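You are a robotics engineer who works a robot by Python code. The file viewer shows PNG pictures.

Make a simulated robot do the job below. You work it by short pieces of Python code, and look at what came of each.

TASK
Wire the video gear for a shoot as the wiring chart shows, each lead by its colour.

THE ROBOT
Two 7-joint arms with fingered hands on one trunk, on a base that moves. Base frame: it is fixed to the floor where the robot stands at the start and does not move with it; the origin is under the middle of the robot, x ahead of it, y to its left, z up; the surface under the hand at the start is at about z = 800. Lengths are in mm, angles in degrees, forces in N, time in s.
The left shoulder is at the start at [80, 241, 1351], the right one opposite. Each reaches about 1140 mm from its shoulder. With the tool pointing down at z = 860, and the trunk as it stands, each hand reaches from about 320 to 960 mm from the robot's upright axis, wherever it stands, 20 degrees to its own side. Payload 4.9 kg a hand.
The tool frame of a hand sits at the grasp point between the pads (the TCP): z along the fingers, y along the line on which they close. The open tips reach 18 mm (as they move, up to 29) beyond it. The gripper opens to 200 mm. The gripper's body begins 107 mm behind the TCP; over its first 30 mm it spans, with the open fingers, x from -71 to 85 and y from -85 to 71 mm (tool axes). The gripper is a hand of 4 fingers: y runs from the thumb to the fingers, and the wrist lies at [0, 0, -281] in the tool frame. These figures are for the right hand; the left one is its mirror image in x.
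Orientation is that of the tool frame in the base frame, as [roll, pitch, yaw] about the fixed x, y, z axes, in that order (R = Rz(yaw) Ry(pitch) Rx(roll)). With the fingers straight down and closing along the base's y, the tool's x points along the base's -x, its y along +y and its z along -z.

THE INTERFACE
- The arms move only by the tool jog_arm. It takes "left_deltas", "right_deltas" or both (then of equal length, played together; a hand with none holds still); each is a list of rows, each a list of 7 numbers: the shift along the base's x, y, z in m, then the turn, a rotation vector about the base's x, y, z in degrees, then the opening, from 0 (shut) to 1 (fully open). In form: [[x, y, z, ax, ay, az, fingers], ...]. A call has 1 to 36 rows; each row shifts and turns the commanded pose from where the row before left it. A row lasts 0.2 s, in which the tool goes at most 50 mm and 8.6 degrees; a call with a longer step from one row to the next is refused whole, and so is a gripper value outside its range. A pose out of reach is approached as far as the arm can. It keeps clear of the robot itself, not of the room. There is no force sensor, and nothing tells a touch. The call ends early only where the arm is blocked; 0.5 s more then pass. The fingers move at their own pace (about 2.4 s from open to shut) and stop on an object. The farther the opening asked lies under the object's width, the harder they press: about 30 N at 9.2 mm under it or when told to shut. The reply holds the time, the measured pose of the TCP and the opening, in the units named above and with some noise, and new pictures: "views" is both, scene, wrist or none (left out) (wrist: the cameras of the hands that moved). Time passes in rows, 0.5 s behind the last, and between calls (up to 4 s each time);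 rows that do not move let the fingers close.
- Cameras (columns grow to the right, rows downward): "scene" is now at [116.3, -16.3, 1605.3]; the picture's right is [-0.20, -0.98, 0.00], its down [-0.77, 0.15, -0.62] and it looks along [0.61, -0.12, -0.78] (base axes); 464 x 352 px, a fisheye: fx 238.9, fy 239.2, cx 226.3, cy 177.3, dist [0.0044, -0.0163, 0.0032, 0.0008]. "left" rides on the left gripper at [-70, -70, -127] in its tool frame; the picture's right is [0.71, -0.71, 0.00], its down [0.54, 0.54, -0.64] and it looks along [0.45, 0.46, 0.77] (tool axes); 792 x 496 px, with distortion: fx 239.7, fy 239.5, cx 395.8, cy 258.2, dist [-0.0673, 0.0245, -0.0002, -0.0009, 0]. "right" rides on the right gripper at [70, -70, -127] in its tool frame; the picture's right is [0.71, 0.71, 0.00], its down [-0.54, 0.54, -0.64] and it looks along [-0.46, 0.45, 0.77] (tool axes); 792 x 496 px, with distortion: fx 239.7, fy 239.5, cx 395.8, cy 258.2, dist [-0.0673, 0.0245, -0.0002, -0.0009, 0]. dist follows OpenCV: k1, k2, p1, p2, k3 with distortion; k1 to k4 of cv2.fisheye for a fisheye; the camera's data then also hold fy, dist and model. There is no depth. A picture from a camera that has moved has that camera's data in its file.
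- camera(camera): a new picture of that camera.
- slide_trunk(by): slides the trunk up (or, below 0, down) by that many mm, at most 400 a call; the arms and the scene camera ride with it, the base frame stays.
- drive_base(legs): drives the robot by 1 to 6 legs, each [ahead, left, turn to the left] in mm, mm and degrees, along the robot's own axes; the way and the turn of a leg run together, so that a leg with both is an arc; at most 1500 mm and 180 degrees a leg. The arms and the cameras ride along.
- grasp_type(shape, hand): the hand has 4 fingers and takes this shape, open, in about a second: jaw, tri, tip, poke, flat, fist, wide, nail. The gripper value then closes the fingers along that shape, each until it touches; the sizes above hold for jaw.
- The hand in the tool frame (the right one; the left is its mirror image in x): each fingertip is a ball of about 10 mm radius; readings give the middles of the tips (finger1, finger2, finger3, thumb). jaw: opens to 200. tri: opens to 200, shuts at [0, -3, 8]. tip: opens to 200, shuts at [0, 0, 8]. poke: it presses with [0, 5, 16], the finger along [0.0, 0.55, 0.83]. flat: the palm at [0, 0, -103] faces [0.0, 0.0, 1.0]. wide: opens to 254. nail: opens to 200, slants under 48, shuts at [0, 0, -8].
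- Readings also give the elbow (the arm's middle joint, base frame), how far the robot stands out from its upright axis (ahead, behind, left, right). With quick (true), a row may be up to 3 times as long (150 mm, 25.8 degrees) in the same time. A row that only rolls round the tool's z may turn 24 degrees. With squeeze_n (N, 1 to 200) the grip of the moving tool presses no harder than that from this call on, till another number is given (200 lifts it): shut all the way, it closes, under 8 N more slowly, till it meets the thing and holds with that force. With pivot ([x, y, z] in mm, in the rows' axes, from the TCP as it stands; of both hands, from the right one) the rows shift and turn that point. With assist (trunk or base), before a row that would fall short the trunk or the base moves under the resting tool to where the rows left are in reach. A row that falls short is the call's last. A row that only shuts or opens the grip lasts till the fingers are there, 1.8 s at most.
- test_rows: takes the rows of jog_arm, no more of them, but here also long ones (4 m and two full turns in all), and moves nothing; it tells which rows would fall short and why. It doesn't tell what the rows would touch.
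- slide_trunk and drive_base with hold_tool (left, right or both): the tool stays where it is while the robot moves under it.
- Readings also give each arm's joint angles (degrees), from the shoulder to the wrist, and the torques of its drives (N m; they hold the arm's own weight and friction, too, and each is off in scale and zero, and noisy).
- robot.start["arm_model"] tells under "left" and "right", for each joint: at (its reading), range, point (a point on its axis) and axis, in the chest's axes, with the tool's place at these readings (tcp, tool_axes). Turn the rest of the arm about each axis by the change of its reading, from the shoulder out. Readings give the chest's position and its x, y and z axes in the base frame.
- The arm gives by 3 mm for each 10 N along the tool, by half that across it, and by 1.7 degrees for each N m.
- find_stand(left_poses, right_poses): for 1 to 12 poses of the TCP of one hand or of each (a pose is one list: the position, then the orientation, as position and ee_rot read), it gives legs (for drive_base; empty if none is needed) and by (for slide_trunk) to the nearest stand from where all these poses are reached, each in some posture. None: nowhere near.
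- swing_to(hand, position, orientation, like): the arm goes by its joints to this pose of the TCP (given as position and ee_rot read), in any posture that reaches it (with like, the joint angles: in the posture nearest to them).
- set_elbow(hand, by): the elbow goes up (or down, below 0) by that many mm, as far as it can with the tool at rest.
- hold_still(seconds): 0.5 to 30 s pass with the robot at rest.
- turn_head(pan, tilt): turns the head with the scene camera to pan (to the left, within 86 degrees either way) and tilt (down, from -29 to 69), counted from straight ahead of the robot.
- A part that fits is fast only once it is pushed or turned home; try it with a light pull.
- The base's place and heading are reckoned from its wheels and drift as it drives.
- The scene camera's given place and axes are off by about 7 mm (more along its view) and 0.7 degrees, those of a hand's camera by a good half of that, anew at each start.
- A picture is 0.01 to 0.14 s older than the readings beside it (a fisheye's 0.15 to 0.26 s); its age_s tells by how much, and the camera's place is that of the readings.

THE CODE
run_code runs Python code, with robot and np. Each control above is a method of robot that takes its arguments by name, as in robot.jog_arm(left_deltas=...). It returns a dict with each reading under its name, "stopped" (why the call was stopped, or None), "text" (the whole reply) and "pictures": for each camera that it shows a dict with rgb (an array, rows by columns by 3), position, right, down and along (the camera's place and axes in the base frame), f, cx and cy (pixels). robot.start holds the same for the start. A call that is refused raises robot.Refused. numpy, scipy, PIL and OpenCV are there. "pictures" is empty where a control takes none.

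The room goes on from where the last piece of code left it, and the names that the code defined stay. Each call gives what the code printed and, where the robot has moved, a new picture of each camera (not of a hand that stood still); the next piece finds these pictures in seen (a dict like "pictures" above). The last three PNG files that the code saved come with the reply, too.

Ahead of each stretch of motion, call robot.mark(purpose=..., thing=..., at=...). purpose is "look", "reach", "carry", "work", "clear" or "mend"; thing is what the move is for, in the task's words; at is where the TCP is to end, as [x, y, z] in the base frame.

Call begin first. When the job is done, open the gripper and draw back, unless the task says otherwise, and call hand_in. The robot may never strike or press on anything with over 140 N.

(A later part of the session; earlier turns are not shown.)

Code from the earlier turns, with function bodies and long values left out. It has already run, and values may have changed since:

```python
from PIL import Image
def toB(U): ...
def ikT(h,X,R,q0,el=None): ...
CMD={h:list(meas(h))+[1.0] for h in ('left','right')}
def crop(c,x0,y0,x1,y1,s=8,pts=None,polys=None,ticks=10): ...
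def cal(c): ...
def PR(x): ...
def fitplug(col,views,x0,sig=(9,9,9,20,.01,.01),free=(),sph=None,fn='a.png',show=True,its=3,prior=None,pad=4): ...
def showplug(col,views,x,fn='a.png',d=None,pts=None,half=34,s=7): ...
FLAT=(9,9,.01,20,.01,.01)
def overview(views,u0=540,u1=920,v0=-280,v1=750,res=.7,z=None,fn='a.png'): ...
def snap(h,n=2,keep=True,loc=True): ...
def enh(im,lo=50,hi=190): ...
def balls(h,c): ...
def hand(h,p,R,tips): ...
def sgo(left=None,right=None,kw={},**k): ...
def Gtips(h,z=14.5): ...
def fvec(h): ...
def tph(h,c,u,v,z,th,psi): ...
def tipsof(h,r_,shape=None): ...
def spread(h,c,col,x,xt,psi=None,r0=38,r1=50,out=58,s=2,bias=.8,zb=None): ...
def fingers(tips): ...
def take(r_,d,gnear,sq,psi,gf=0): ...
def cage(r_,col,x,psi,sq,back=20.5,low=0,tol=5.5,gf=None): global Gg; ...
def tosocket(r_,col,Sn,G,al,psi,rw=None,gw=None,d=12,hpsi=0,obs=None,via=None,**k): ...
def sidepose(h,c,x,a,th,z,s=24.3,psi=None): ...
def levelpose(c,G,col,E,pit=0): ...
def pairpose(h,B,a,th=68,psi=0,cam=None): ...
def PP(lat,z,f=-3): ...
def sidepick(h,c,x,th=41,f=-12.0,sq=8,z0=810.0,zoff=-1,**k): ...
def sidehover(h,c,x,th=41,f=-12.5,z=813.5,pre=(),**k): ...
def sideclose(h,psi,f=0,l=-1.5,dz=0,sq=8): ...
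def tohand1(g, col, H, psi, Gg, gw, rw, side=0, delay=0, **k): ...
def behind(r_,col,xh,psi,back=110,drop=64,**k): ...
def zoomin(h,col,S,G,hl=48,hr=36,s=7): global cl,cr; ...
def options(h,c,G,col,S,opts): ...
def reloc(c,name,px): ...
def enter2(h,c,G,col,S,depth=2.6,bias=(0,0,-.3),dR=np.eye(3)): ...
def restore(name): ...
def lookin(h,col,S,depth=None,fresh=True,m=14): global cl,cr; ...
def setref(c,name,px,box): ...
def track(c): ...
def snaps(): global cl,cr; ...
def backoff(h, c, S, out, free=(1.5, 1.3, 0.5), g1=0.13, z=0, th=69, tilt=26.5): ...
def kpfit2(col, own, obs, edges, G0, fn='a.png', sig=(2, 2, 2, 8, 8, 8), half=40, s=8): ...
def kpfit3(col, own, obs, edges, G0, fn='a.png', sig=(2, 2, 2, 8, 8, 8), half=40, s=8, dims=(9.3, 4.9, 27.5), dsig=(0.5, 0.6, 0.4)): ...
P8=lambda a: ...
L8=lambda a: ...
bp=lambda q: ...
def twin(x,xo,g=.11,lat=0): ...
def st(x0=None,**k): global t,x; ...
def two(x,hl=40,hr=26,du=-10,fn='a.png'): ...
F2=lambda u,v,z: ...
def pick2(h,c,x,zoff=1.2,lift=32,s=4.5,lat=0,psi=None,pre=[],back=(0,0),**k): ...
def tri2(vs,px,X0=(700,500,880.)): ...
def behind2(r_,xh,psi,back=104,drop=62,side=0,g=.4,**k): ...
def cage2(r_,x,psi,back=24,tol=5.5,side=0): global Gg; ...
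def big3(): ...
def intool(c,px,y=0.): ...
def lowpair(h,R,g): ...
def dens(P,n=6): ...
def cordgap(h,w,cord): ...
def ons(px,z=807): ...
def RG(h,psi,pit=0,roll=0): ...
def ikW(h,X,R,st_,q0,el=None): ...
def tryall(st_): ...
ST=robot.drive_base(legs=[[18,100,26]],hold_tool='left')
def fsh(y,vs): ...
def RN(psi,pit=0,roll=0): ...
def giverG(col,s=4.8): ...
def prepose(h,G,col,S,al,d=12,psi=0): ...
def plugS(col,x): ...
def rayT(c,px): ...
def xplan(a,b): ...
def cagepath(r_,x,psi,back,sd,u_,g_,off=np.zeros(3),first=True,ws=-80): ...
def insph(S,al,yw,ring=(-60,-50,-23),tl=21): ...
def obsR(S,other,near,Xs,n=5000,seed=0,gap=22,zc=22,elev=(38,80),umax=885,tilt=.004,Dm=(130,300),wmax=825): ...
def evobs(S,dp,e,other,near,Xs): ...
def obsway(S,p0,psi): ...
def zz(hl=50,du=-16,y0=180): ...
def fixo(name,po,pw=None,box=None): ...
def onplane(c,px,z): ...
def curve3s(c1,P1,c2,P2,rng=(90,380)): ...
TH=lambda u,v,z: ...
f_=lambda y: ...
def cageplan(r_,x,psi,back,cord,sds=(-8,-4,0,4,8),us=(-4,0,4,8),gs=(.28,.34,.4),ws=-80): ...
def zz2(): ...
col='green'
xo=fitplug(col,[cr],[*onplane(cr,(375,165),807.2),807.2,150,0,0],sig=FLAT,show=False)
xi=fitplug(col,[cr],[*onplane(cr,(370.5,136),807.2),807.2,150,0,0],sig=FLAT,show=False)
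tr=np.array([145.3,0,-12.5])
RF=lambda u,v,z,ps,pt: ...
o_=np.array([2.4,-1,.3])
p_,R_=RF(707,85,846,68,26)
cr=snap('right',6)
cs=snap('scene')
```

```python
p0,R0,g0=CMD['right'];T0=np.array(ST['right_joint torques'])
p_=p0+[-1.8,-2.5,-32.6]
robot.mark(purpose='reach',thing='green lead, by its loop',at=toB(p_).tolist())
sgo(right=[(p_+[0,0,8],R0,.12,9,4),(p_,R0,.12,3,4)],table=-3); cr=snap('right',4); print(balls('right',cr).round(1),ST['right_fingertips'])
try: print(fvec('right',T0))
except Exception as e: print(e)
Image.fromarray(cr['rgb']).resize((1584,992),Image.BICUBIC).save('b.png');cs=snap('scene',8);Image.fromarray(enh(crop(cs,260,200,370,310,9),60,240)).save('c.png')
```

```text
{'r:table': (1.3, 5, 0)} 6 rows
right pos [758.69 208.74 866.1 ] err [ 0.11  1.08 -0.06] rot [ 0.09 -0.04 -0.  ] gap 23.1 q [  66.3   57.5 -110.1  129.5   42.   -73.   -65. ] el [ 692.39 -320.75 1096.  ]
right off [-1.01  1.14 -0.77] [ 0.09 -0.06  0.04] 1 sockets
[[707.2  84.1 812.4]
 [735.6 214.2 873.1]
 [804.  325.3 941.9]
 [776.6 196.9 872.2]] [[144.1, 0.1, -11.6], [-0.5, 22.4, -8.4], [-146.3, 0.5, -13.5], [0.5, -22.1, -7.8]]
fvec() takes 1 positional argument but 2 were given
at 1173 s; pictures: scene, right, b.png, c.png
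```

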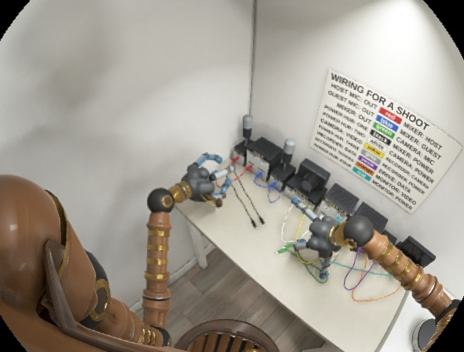

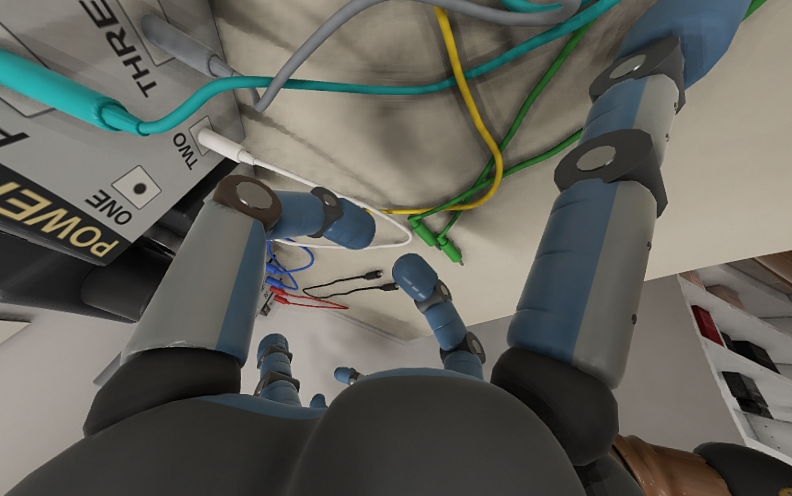

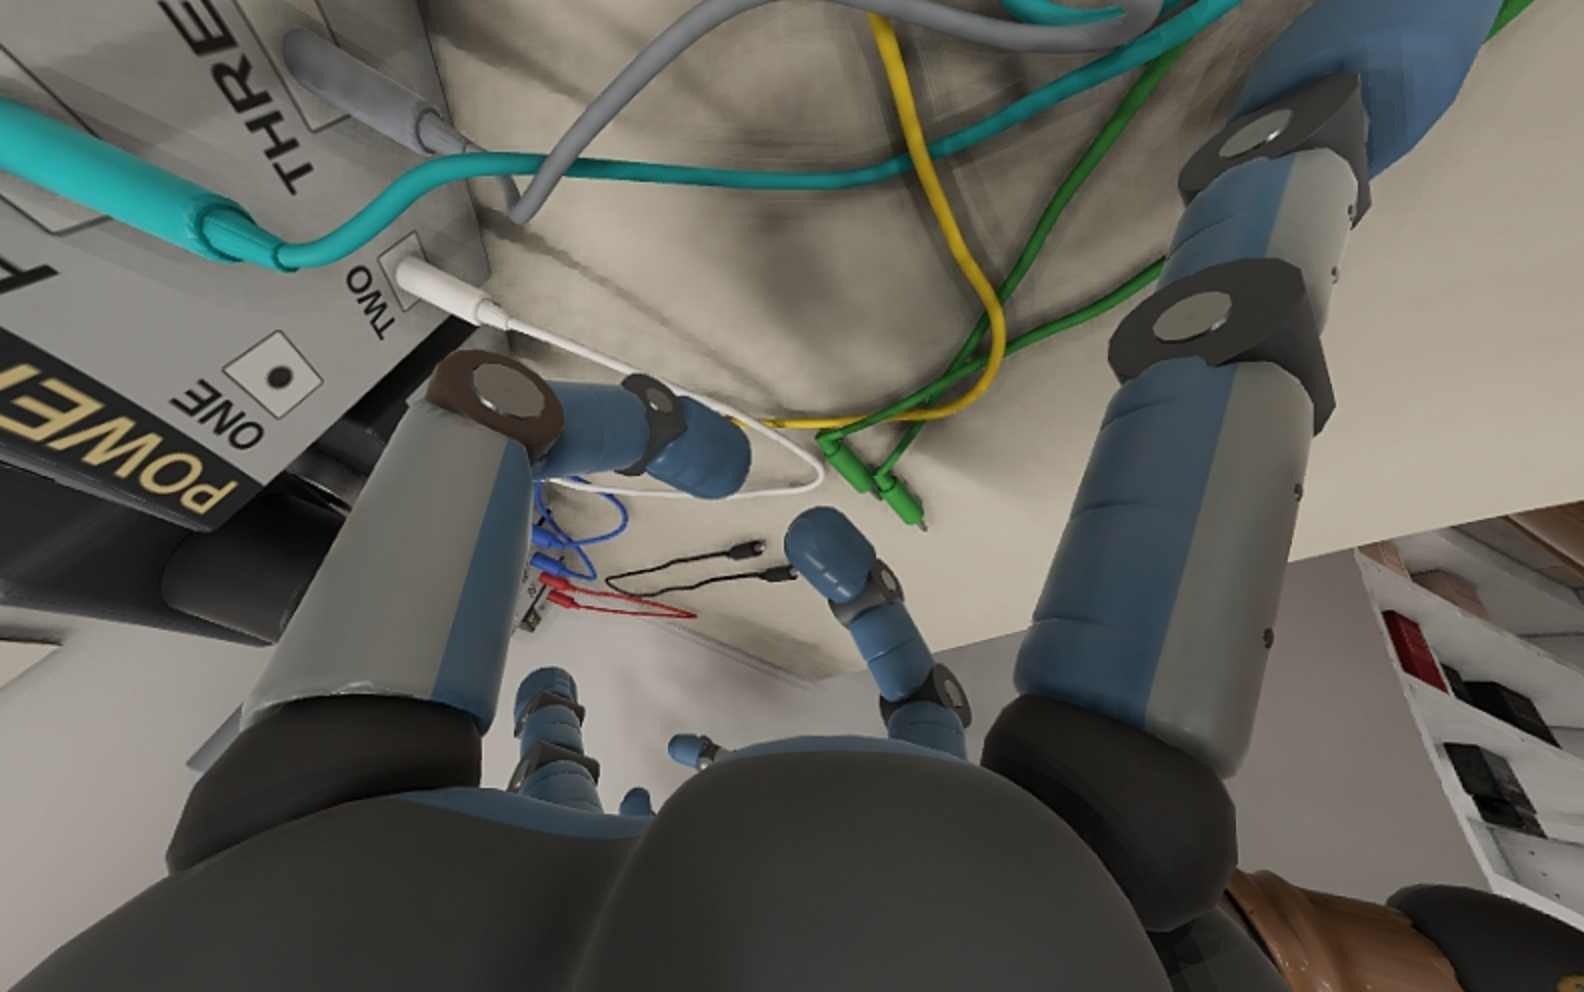

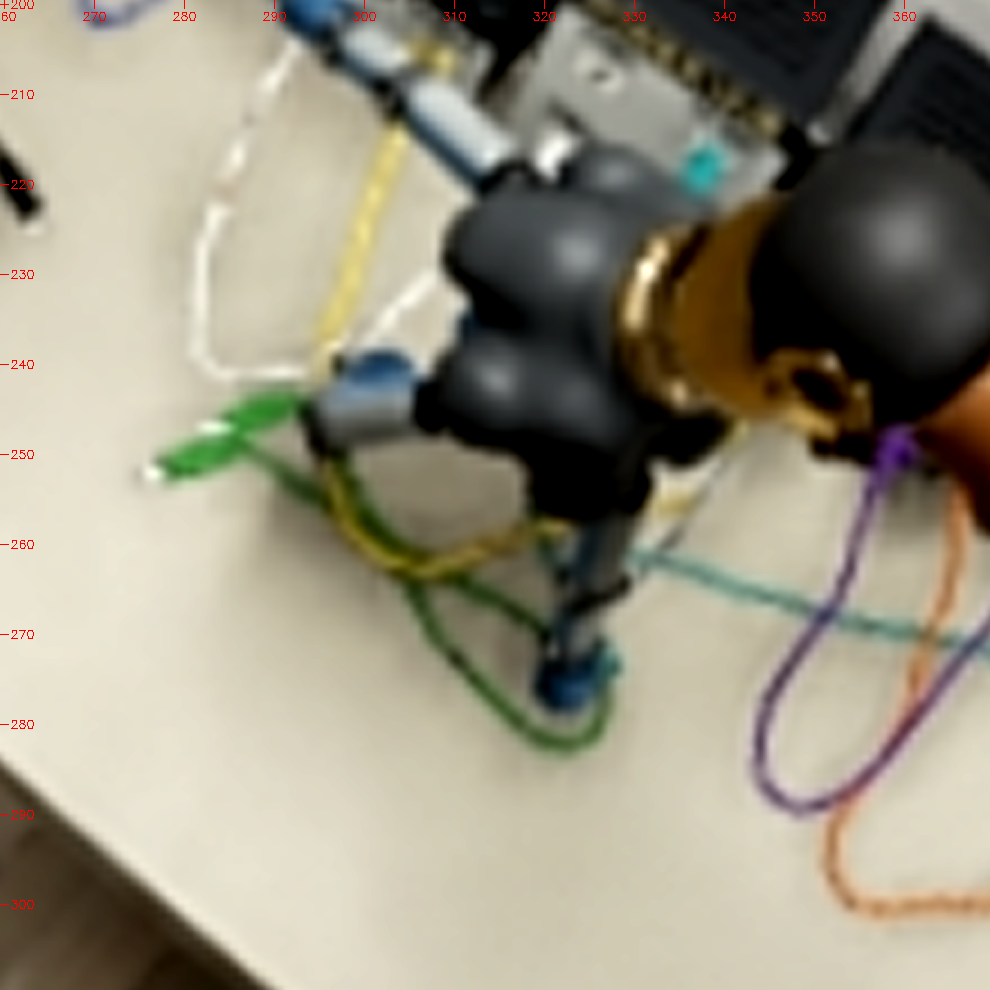

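```python
print(fvec('right'))
oo=CMD['right'][0]-RF(707.2,84.1,812.4,68,26)[0];print(oo)
def rfw(u,v,z,ps,pt,sp=10): p_,R_=RF(u,v,z,ps,pt);return (p_+oo,R_,.12,sp,4)
w=[rfw(700,76,811.4,68,26,6),rfw(662,26,811.4,66,24,9)]
robot.mark(purpose='work',thing='green lead, drawn out from under the yellow cord',at=toB(w[-1][0]).tolist())
sgo(right=w,table=-3);cr=snap('right',4);print(balls('right',cr).round(1),ST['right_fingertips'],fvec('right'))
Image.fromarray(cr['rgb']).resize((1584,992),Image.BICUBIC).save('b.png');cs=snap('scene',8);Image.fromarray(enh(crop(cs,260,210,370,320,9),60,240)).save('c.png')
```

```text
[ 1.55  0.33 -0.4 ]
[ 0.4 -2.6  1.3]
{'r:table': (0.3, 1, 0)} 9 rows
right pos [716.21 150.22 860.5 ] err [-2.25  0.92  0.12] rot [0.46 0.3  0.3 ] gap 23.1 q [  75.2   59.5 -117.7  136.7   39.4  -73.5  -62.7] el [ 653.87 -369.91 1104.  ]
right off [-2.23  0.51 -0.37] [0.49 0.28 0.26] 1 sockets
[[658.8  22.  812.4]
 [694.6 156.1 868. ]
 [767.7 266.7 932.6]
 [735.  137.5 866.7]] [[147.3, 0.7, -14.4], [-0.5, 22.4, -8.4], [-146.3, 0.5, -13.5], [0.5, -22.1, -7.8]] [ 3.3  -1.18  1.22]
at 1175 s; pictures: scene, right, b.png, c.png
```

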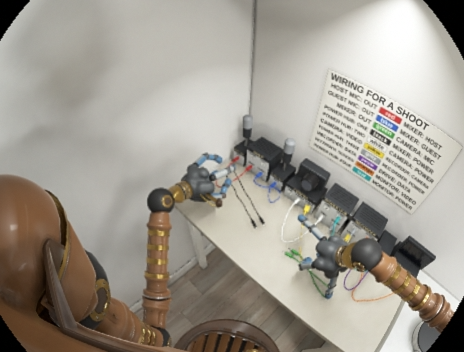

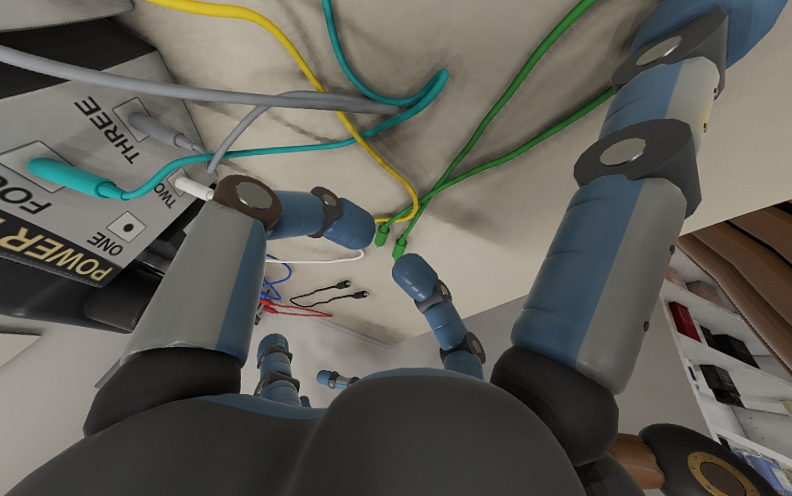

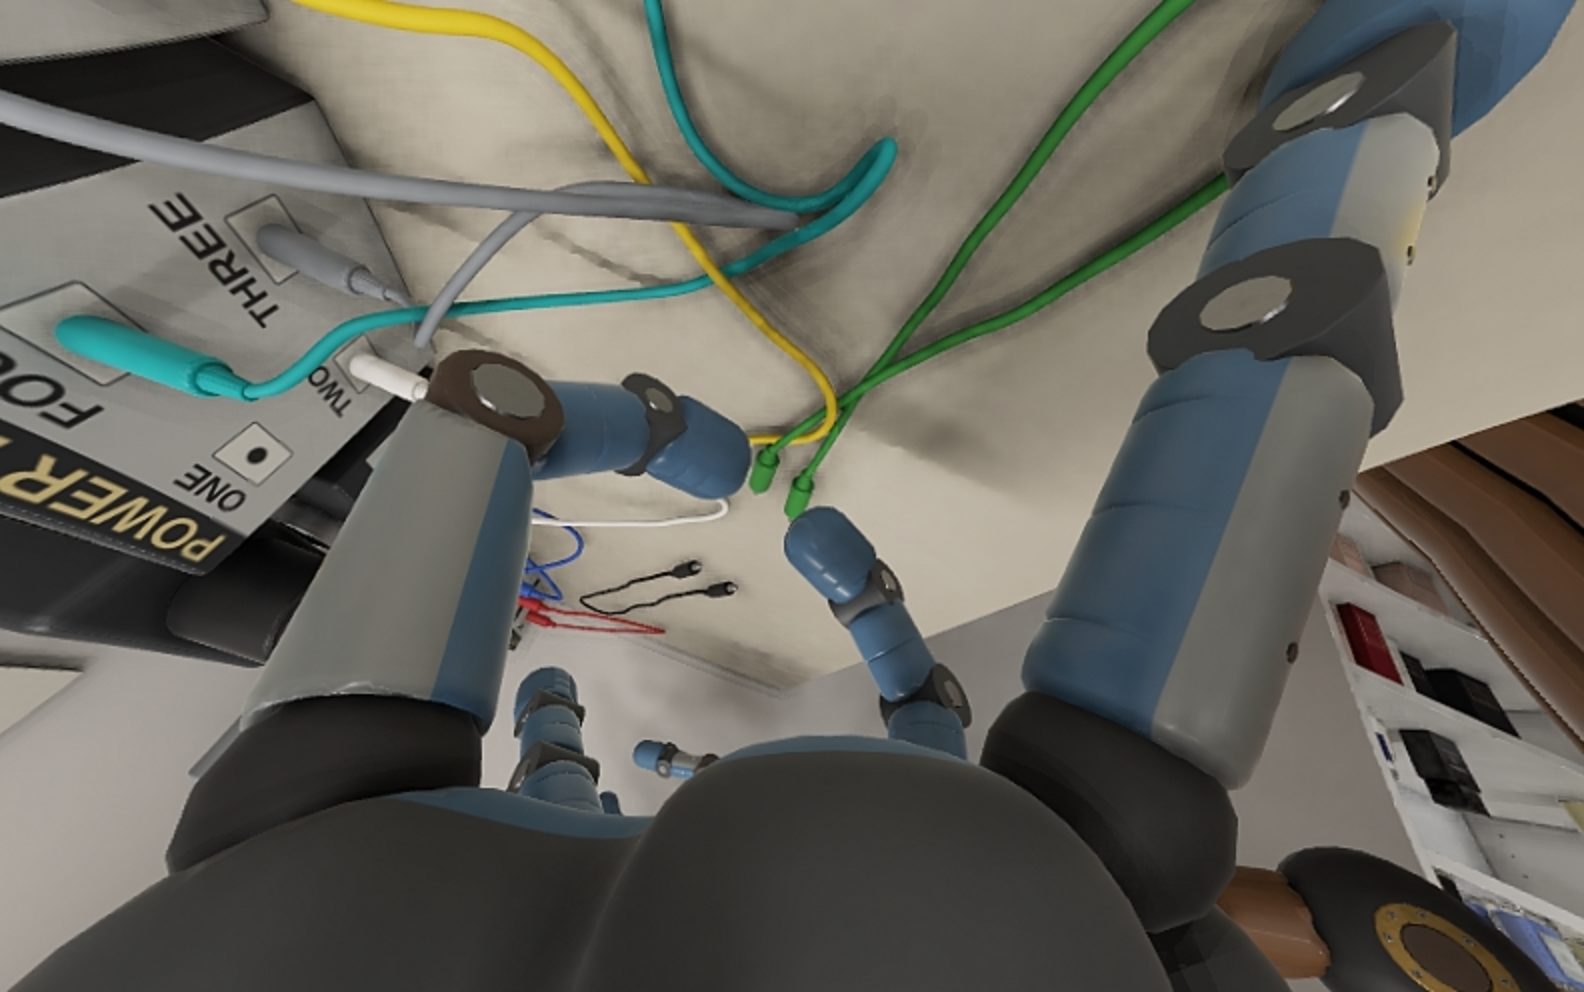

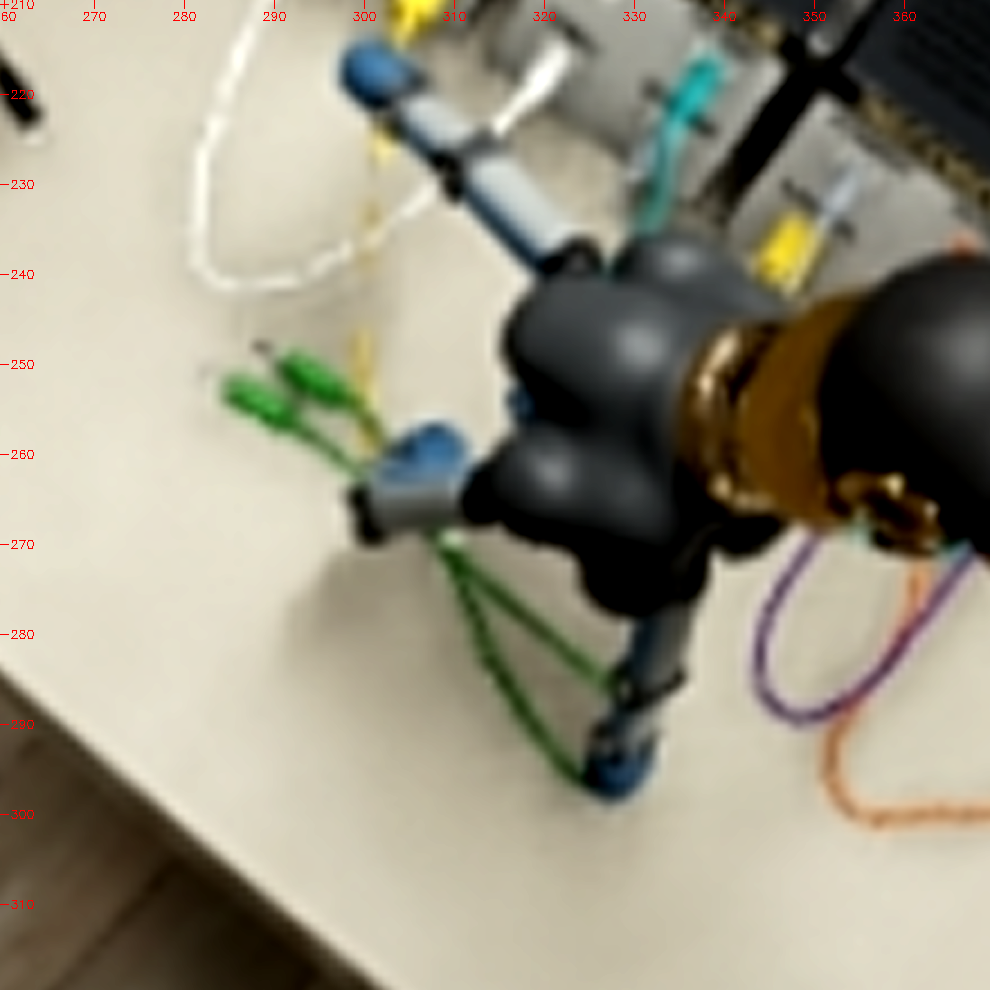

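```python
overview([cr],u0=580,u1=860,v0=0,v1=340,res=.28,fn='a.png');Image.fromarray(crop(cal(cr),350,160,470,275,9)).save('b.png')
for px in ((383,237),(398,250),(416,205),(412,214),(395,219),(440,186)): print(px,onplane(cr,px,805).round())
```

```text
(383, 237) [715. 223.]
(398, 250) [694. 234.]
(416, 205) [704. 160.]
(412, 214) [702. 172.]
(395, 219) [713. 188.]
(440, 186) [696. 131.]
at 1175 s; pictures: a.png, b.png
```

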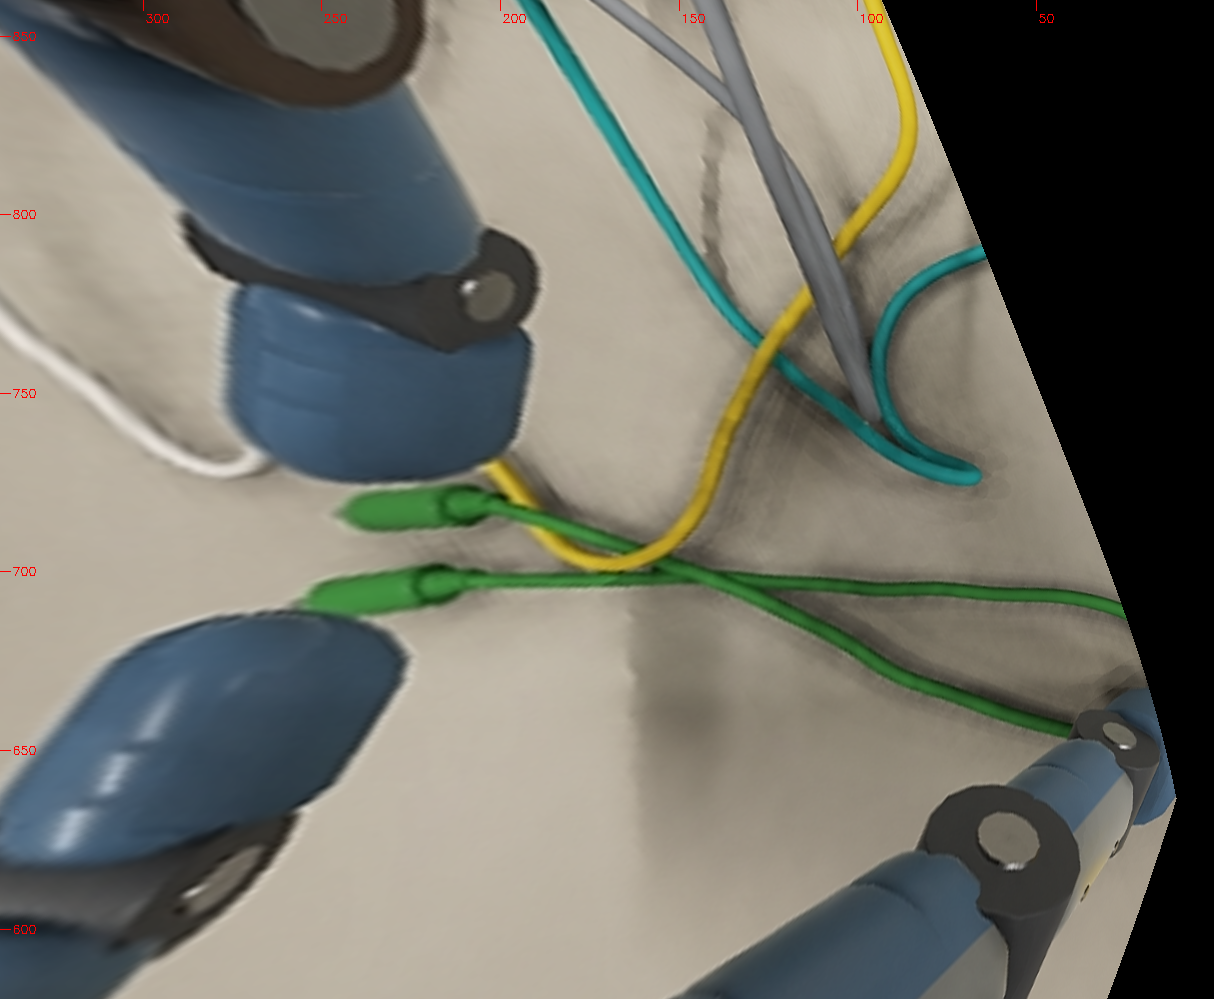

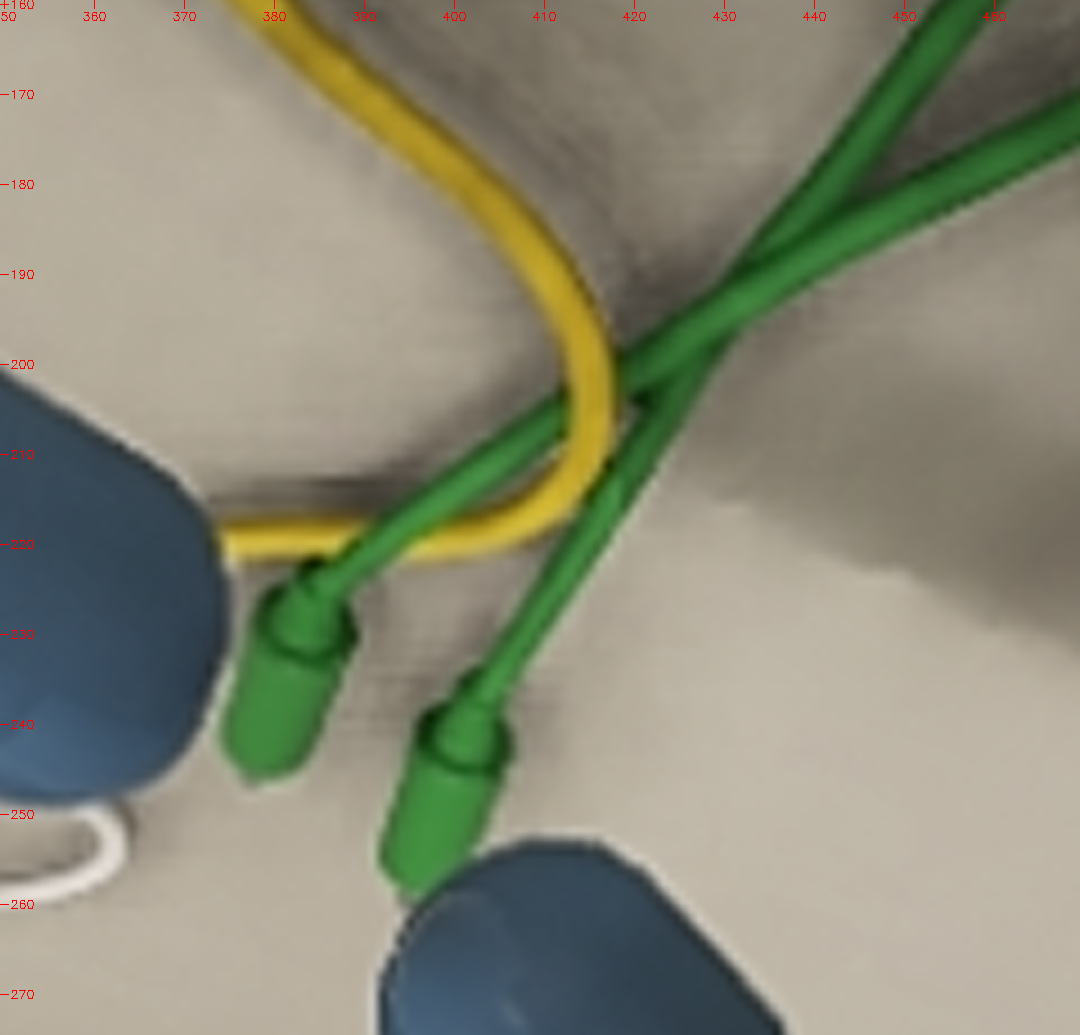

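```python
oo=CMD['right'][0]-RF(660,24,812.2,66,24)[0];print(oo)
w=[rfw(634,-42,811.8,66,20.5,9)]
robot.mark(purpose='work',thing='green lead, drawn out from under the yellow cord',at=toB(w[-1][0]).tolist())
sgo(right=w,table=-4);cr=snap('right',4);print(balls('right',cr).round(1),ST['right_fingertips'],fvec('right'))
Image.fromarray(cr['rgb']).resize((1584,992),Image.BICUBIC).save('b.png');cs=snap('scene',8);Image.fromarray(enh(crop(cs,270,220,380,330,9),60,240)).save('c.png')
overview([cr],u0=560,u1=840,v0=-60,v1=280,res=.28,fn='a.png');
```

```text
[ 2.4 -0.6  0.5]
{'r:table': (-0.1, 7, 0)} 8 rows
right pos [692.11  86.51 851.8 ] err [-1.43  0.77  0.32] rot [0.3  0.18 0.11] gap 23.1 q [  82.8   63.9 -123.7  140.9   39.6  -72.7  -64.1] el [ 624.99 -417.27 1128.3 ]
right off [-1.68  1.22 -0.04] [0.34 0.19 0.1 ] 1 sockets
[[633.1 -43.3 812.8]
 [670.4  93.7 859.6]
 [745.2 207.7 915.9]
 [710.8  75.  858.4]] [[147.3, 0.7, -14.4], [-0.5, 22.4, -8.4], [-146.3, 0.5, -13.5], [0.5, -22.1, -7.8]] [ 3.72 -1.04  2.55]
at 1177 s; pictures: scene, right, b.png, c.png, a.png
```

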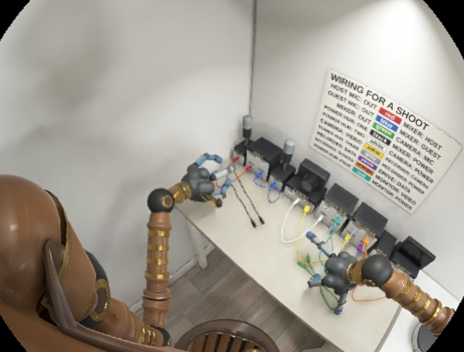

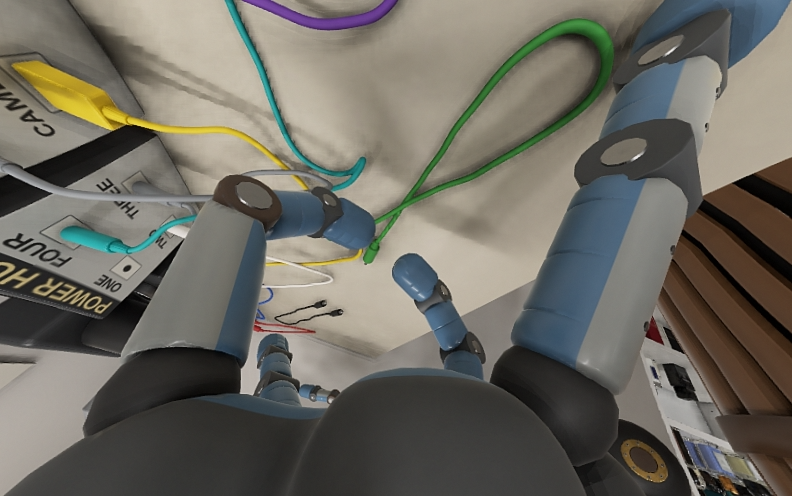

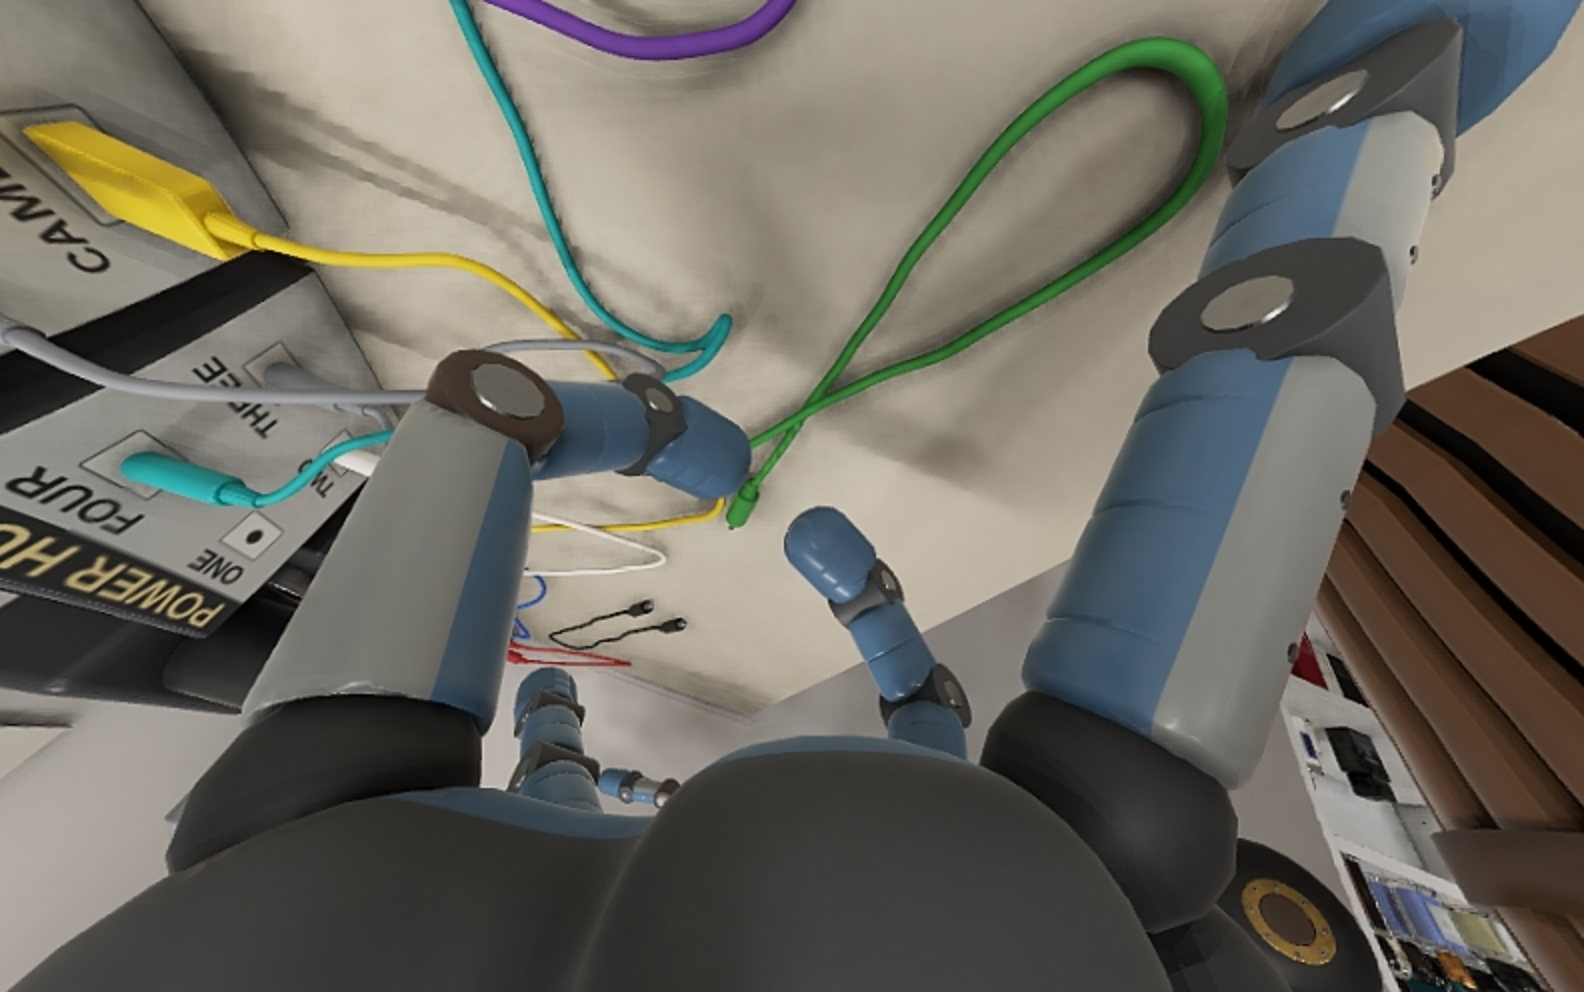

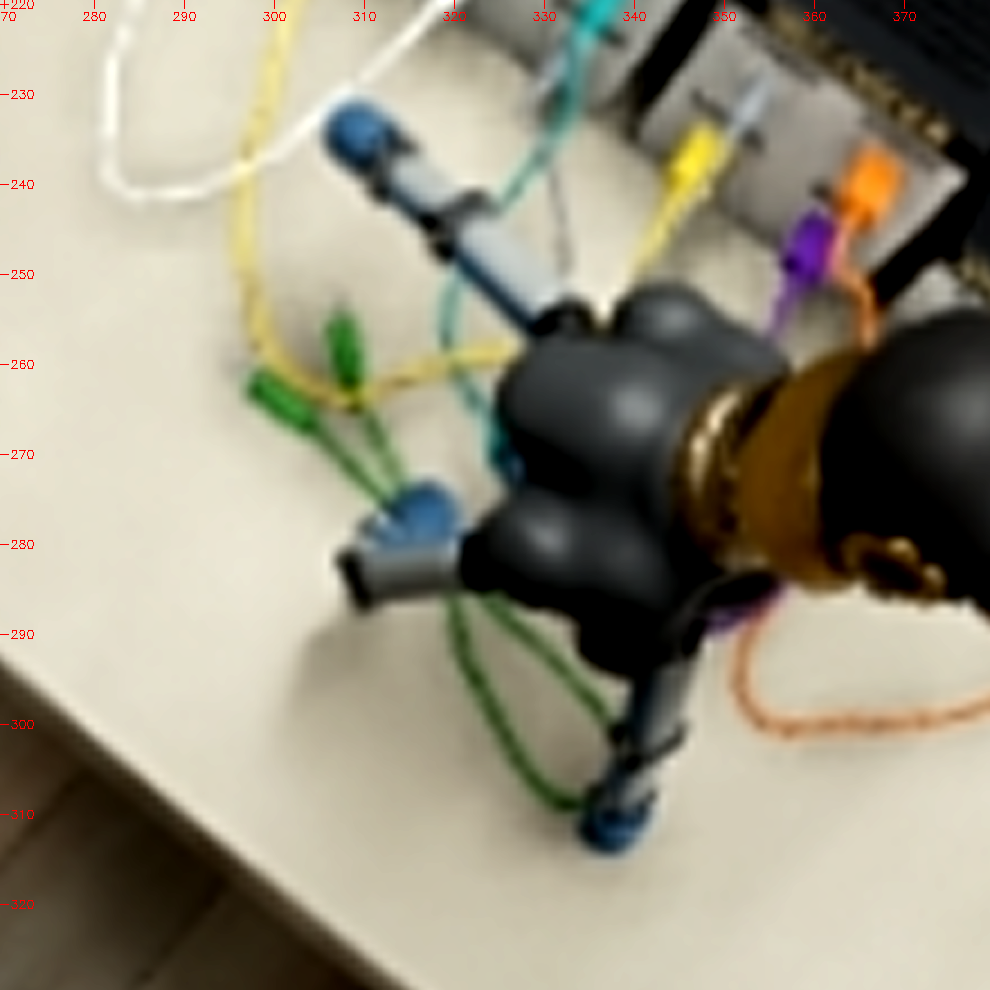

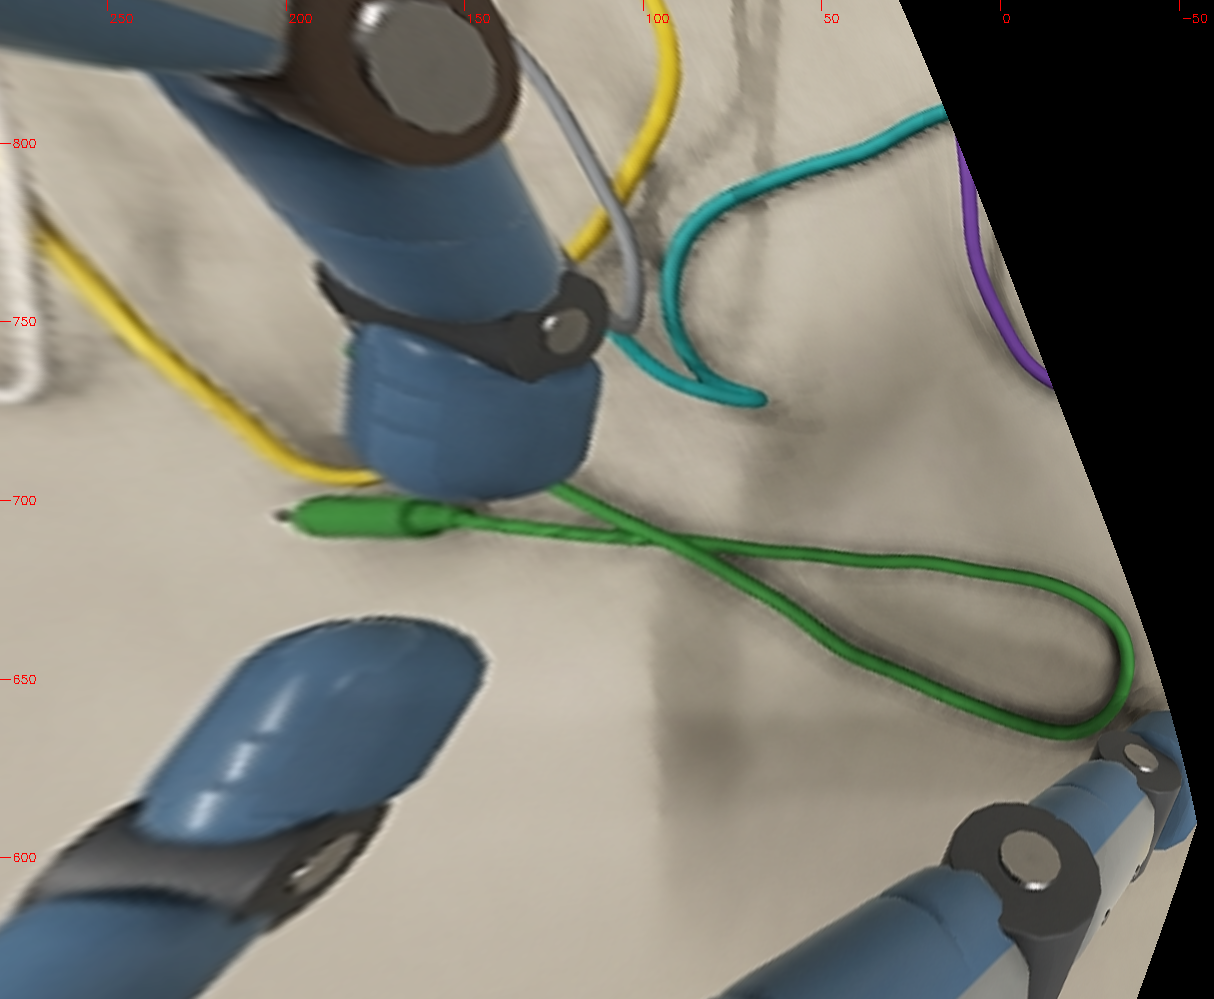

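```python
oo=CMD['right'][0]-RF(633.1,-43.3,812.8,66,20.5)[0];print(oo)
w=[rfw(636,-38,824,66,20.5,8),rfw(655,-10,824,66,21,10),rfw(657,-10,810.8,66,21,5),rfw(650,-22,810.6,66,21,6),rfw(604,-98,810.6,66,17.5,7)]
robot.mark(purpose='mend',thing='green lead, drawn out from under the yellow cord',at=toB(w[-1][0]).tolist())
sgo(right=w,table=-5,v=True);cr=snap('right',4);print(balls('right',cr).round(1),ST['right_fingertips'],fvec('right'))
Image.fromarray(cr['rgb']).resize((1584,992),Image.BICUBIC).save('b.png');cs=snap('scene',8);Image.fromarray(enh(crop(cs,275,230,385,340,9),60,240)).save('c.png')
overview([cr],u0=540,u1=820,v0=-110,v1=230,res=.28,fn='a.png');
```

```text
[ 3.3  0.7 -0.5]
{'r:table': (-2.4, 15, 0)} 25 rows
right [  76.   63. -128.  136.   39.  -75.  -70.    0.] [  92.   64. -118.  144.   42.  -73.  -63.    0.]
right pos [663.31  35.12 840.9 ] err [-1.88  2.39 -0.97] rot [0.25 0.31 0.12] gap 23.1 q [  88.7   67.9 -129.5  143.9   38.6  -71.3  -65.4] el [ 595.71 -453.44 1159.8 ]
right off [-1.64  2.37 -1.32] [0.22 0.32 0.11] 1 sockets
[[606.1 -96.  808.9]
 [642.3  42.3 848.9]
 [718.3 159.  897.6]
 [682.7  23.5 847.7]] [[146.0, -0.8, -13.0], [-0.5, 22.4, -8.4], [-146.3, 0.5, -13.5], [0.5, -22.1, -7.8]] [ 6.93 -0.22  4.69]
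at 1183 s; pictures: scene, right, b.png, c.png, a.png
```

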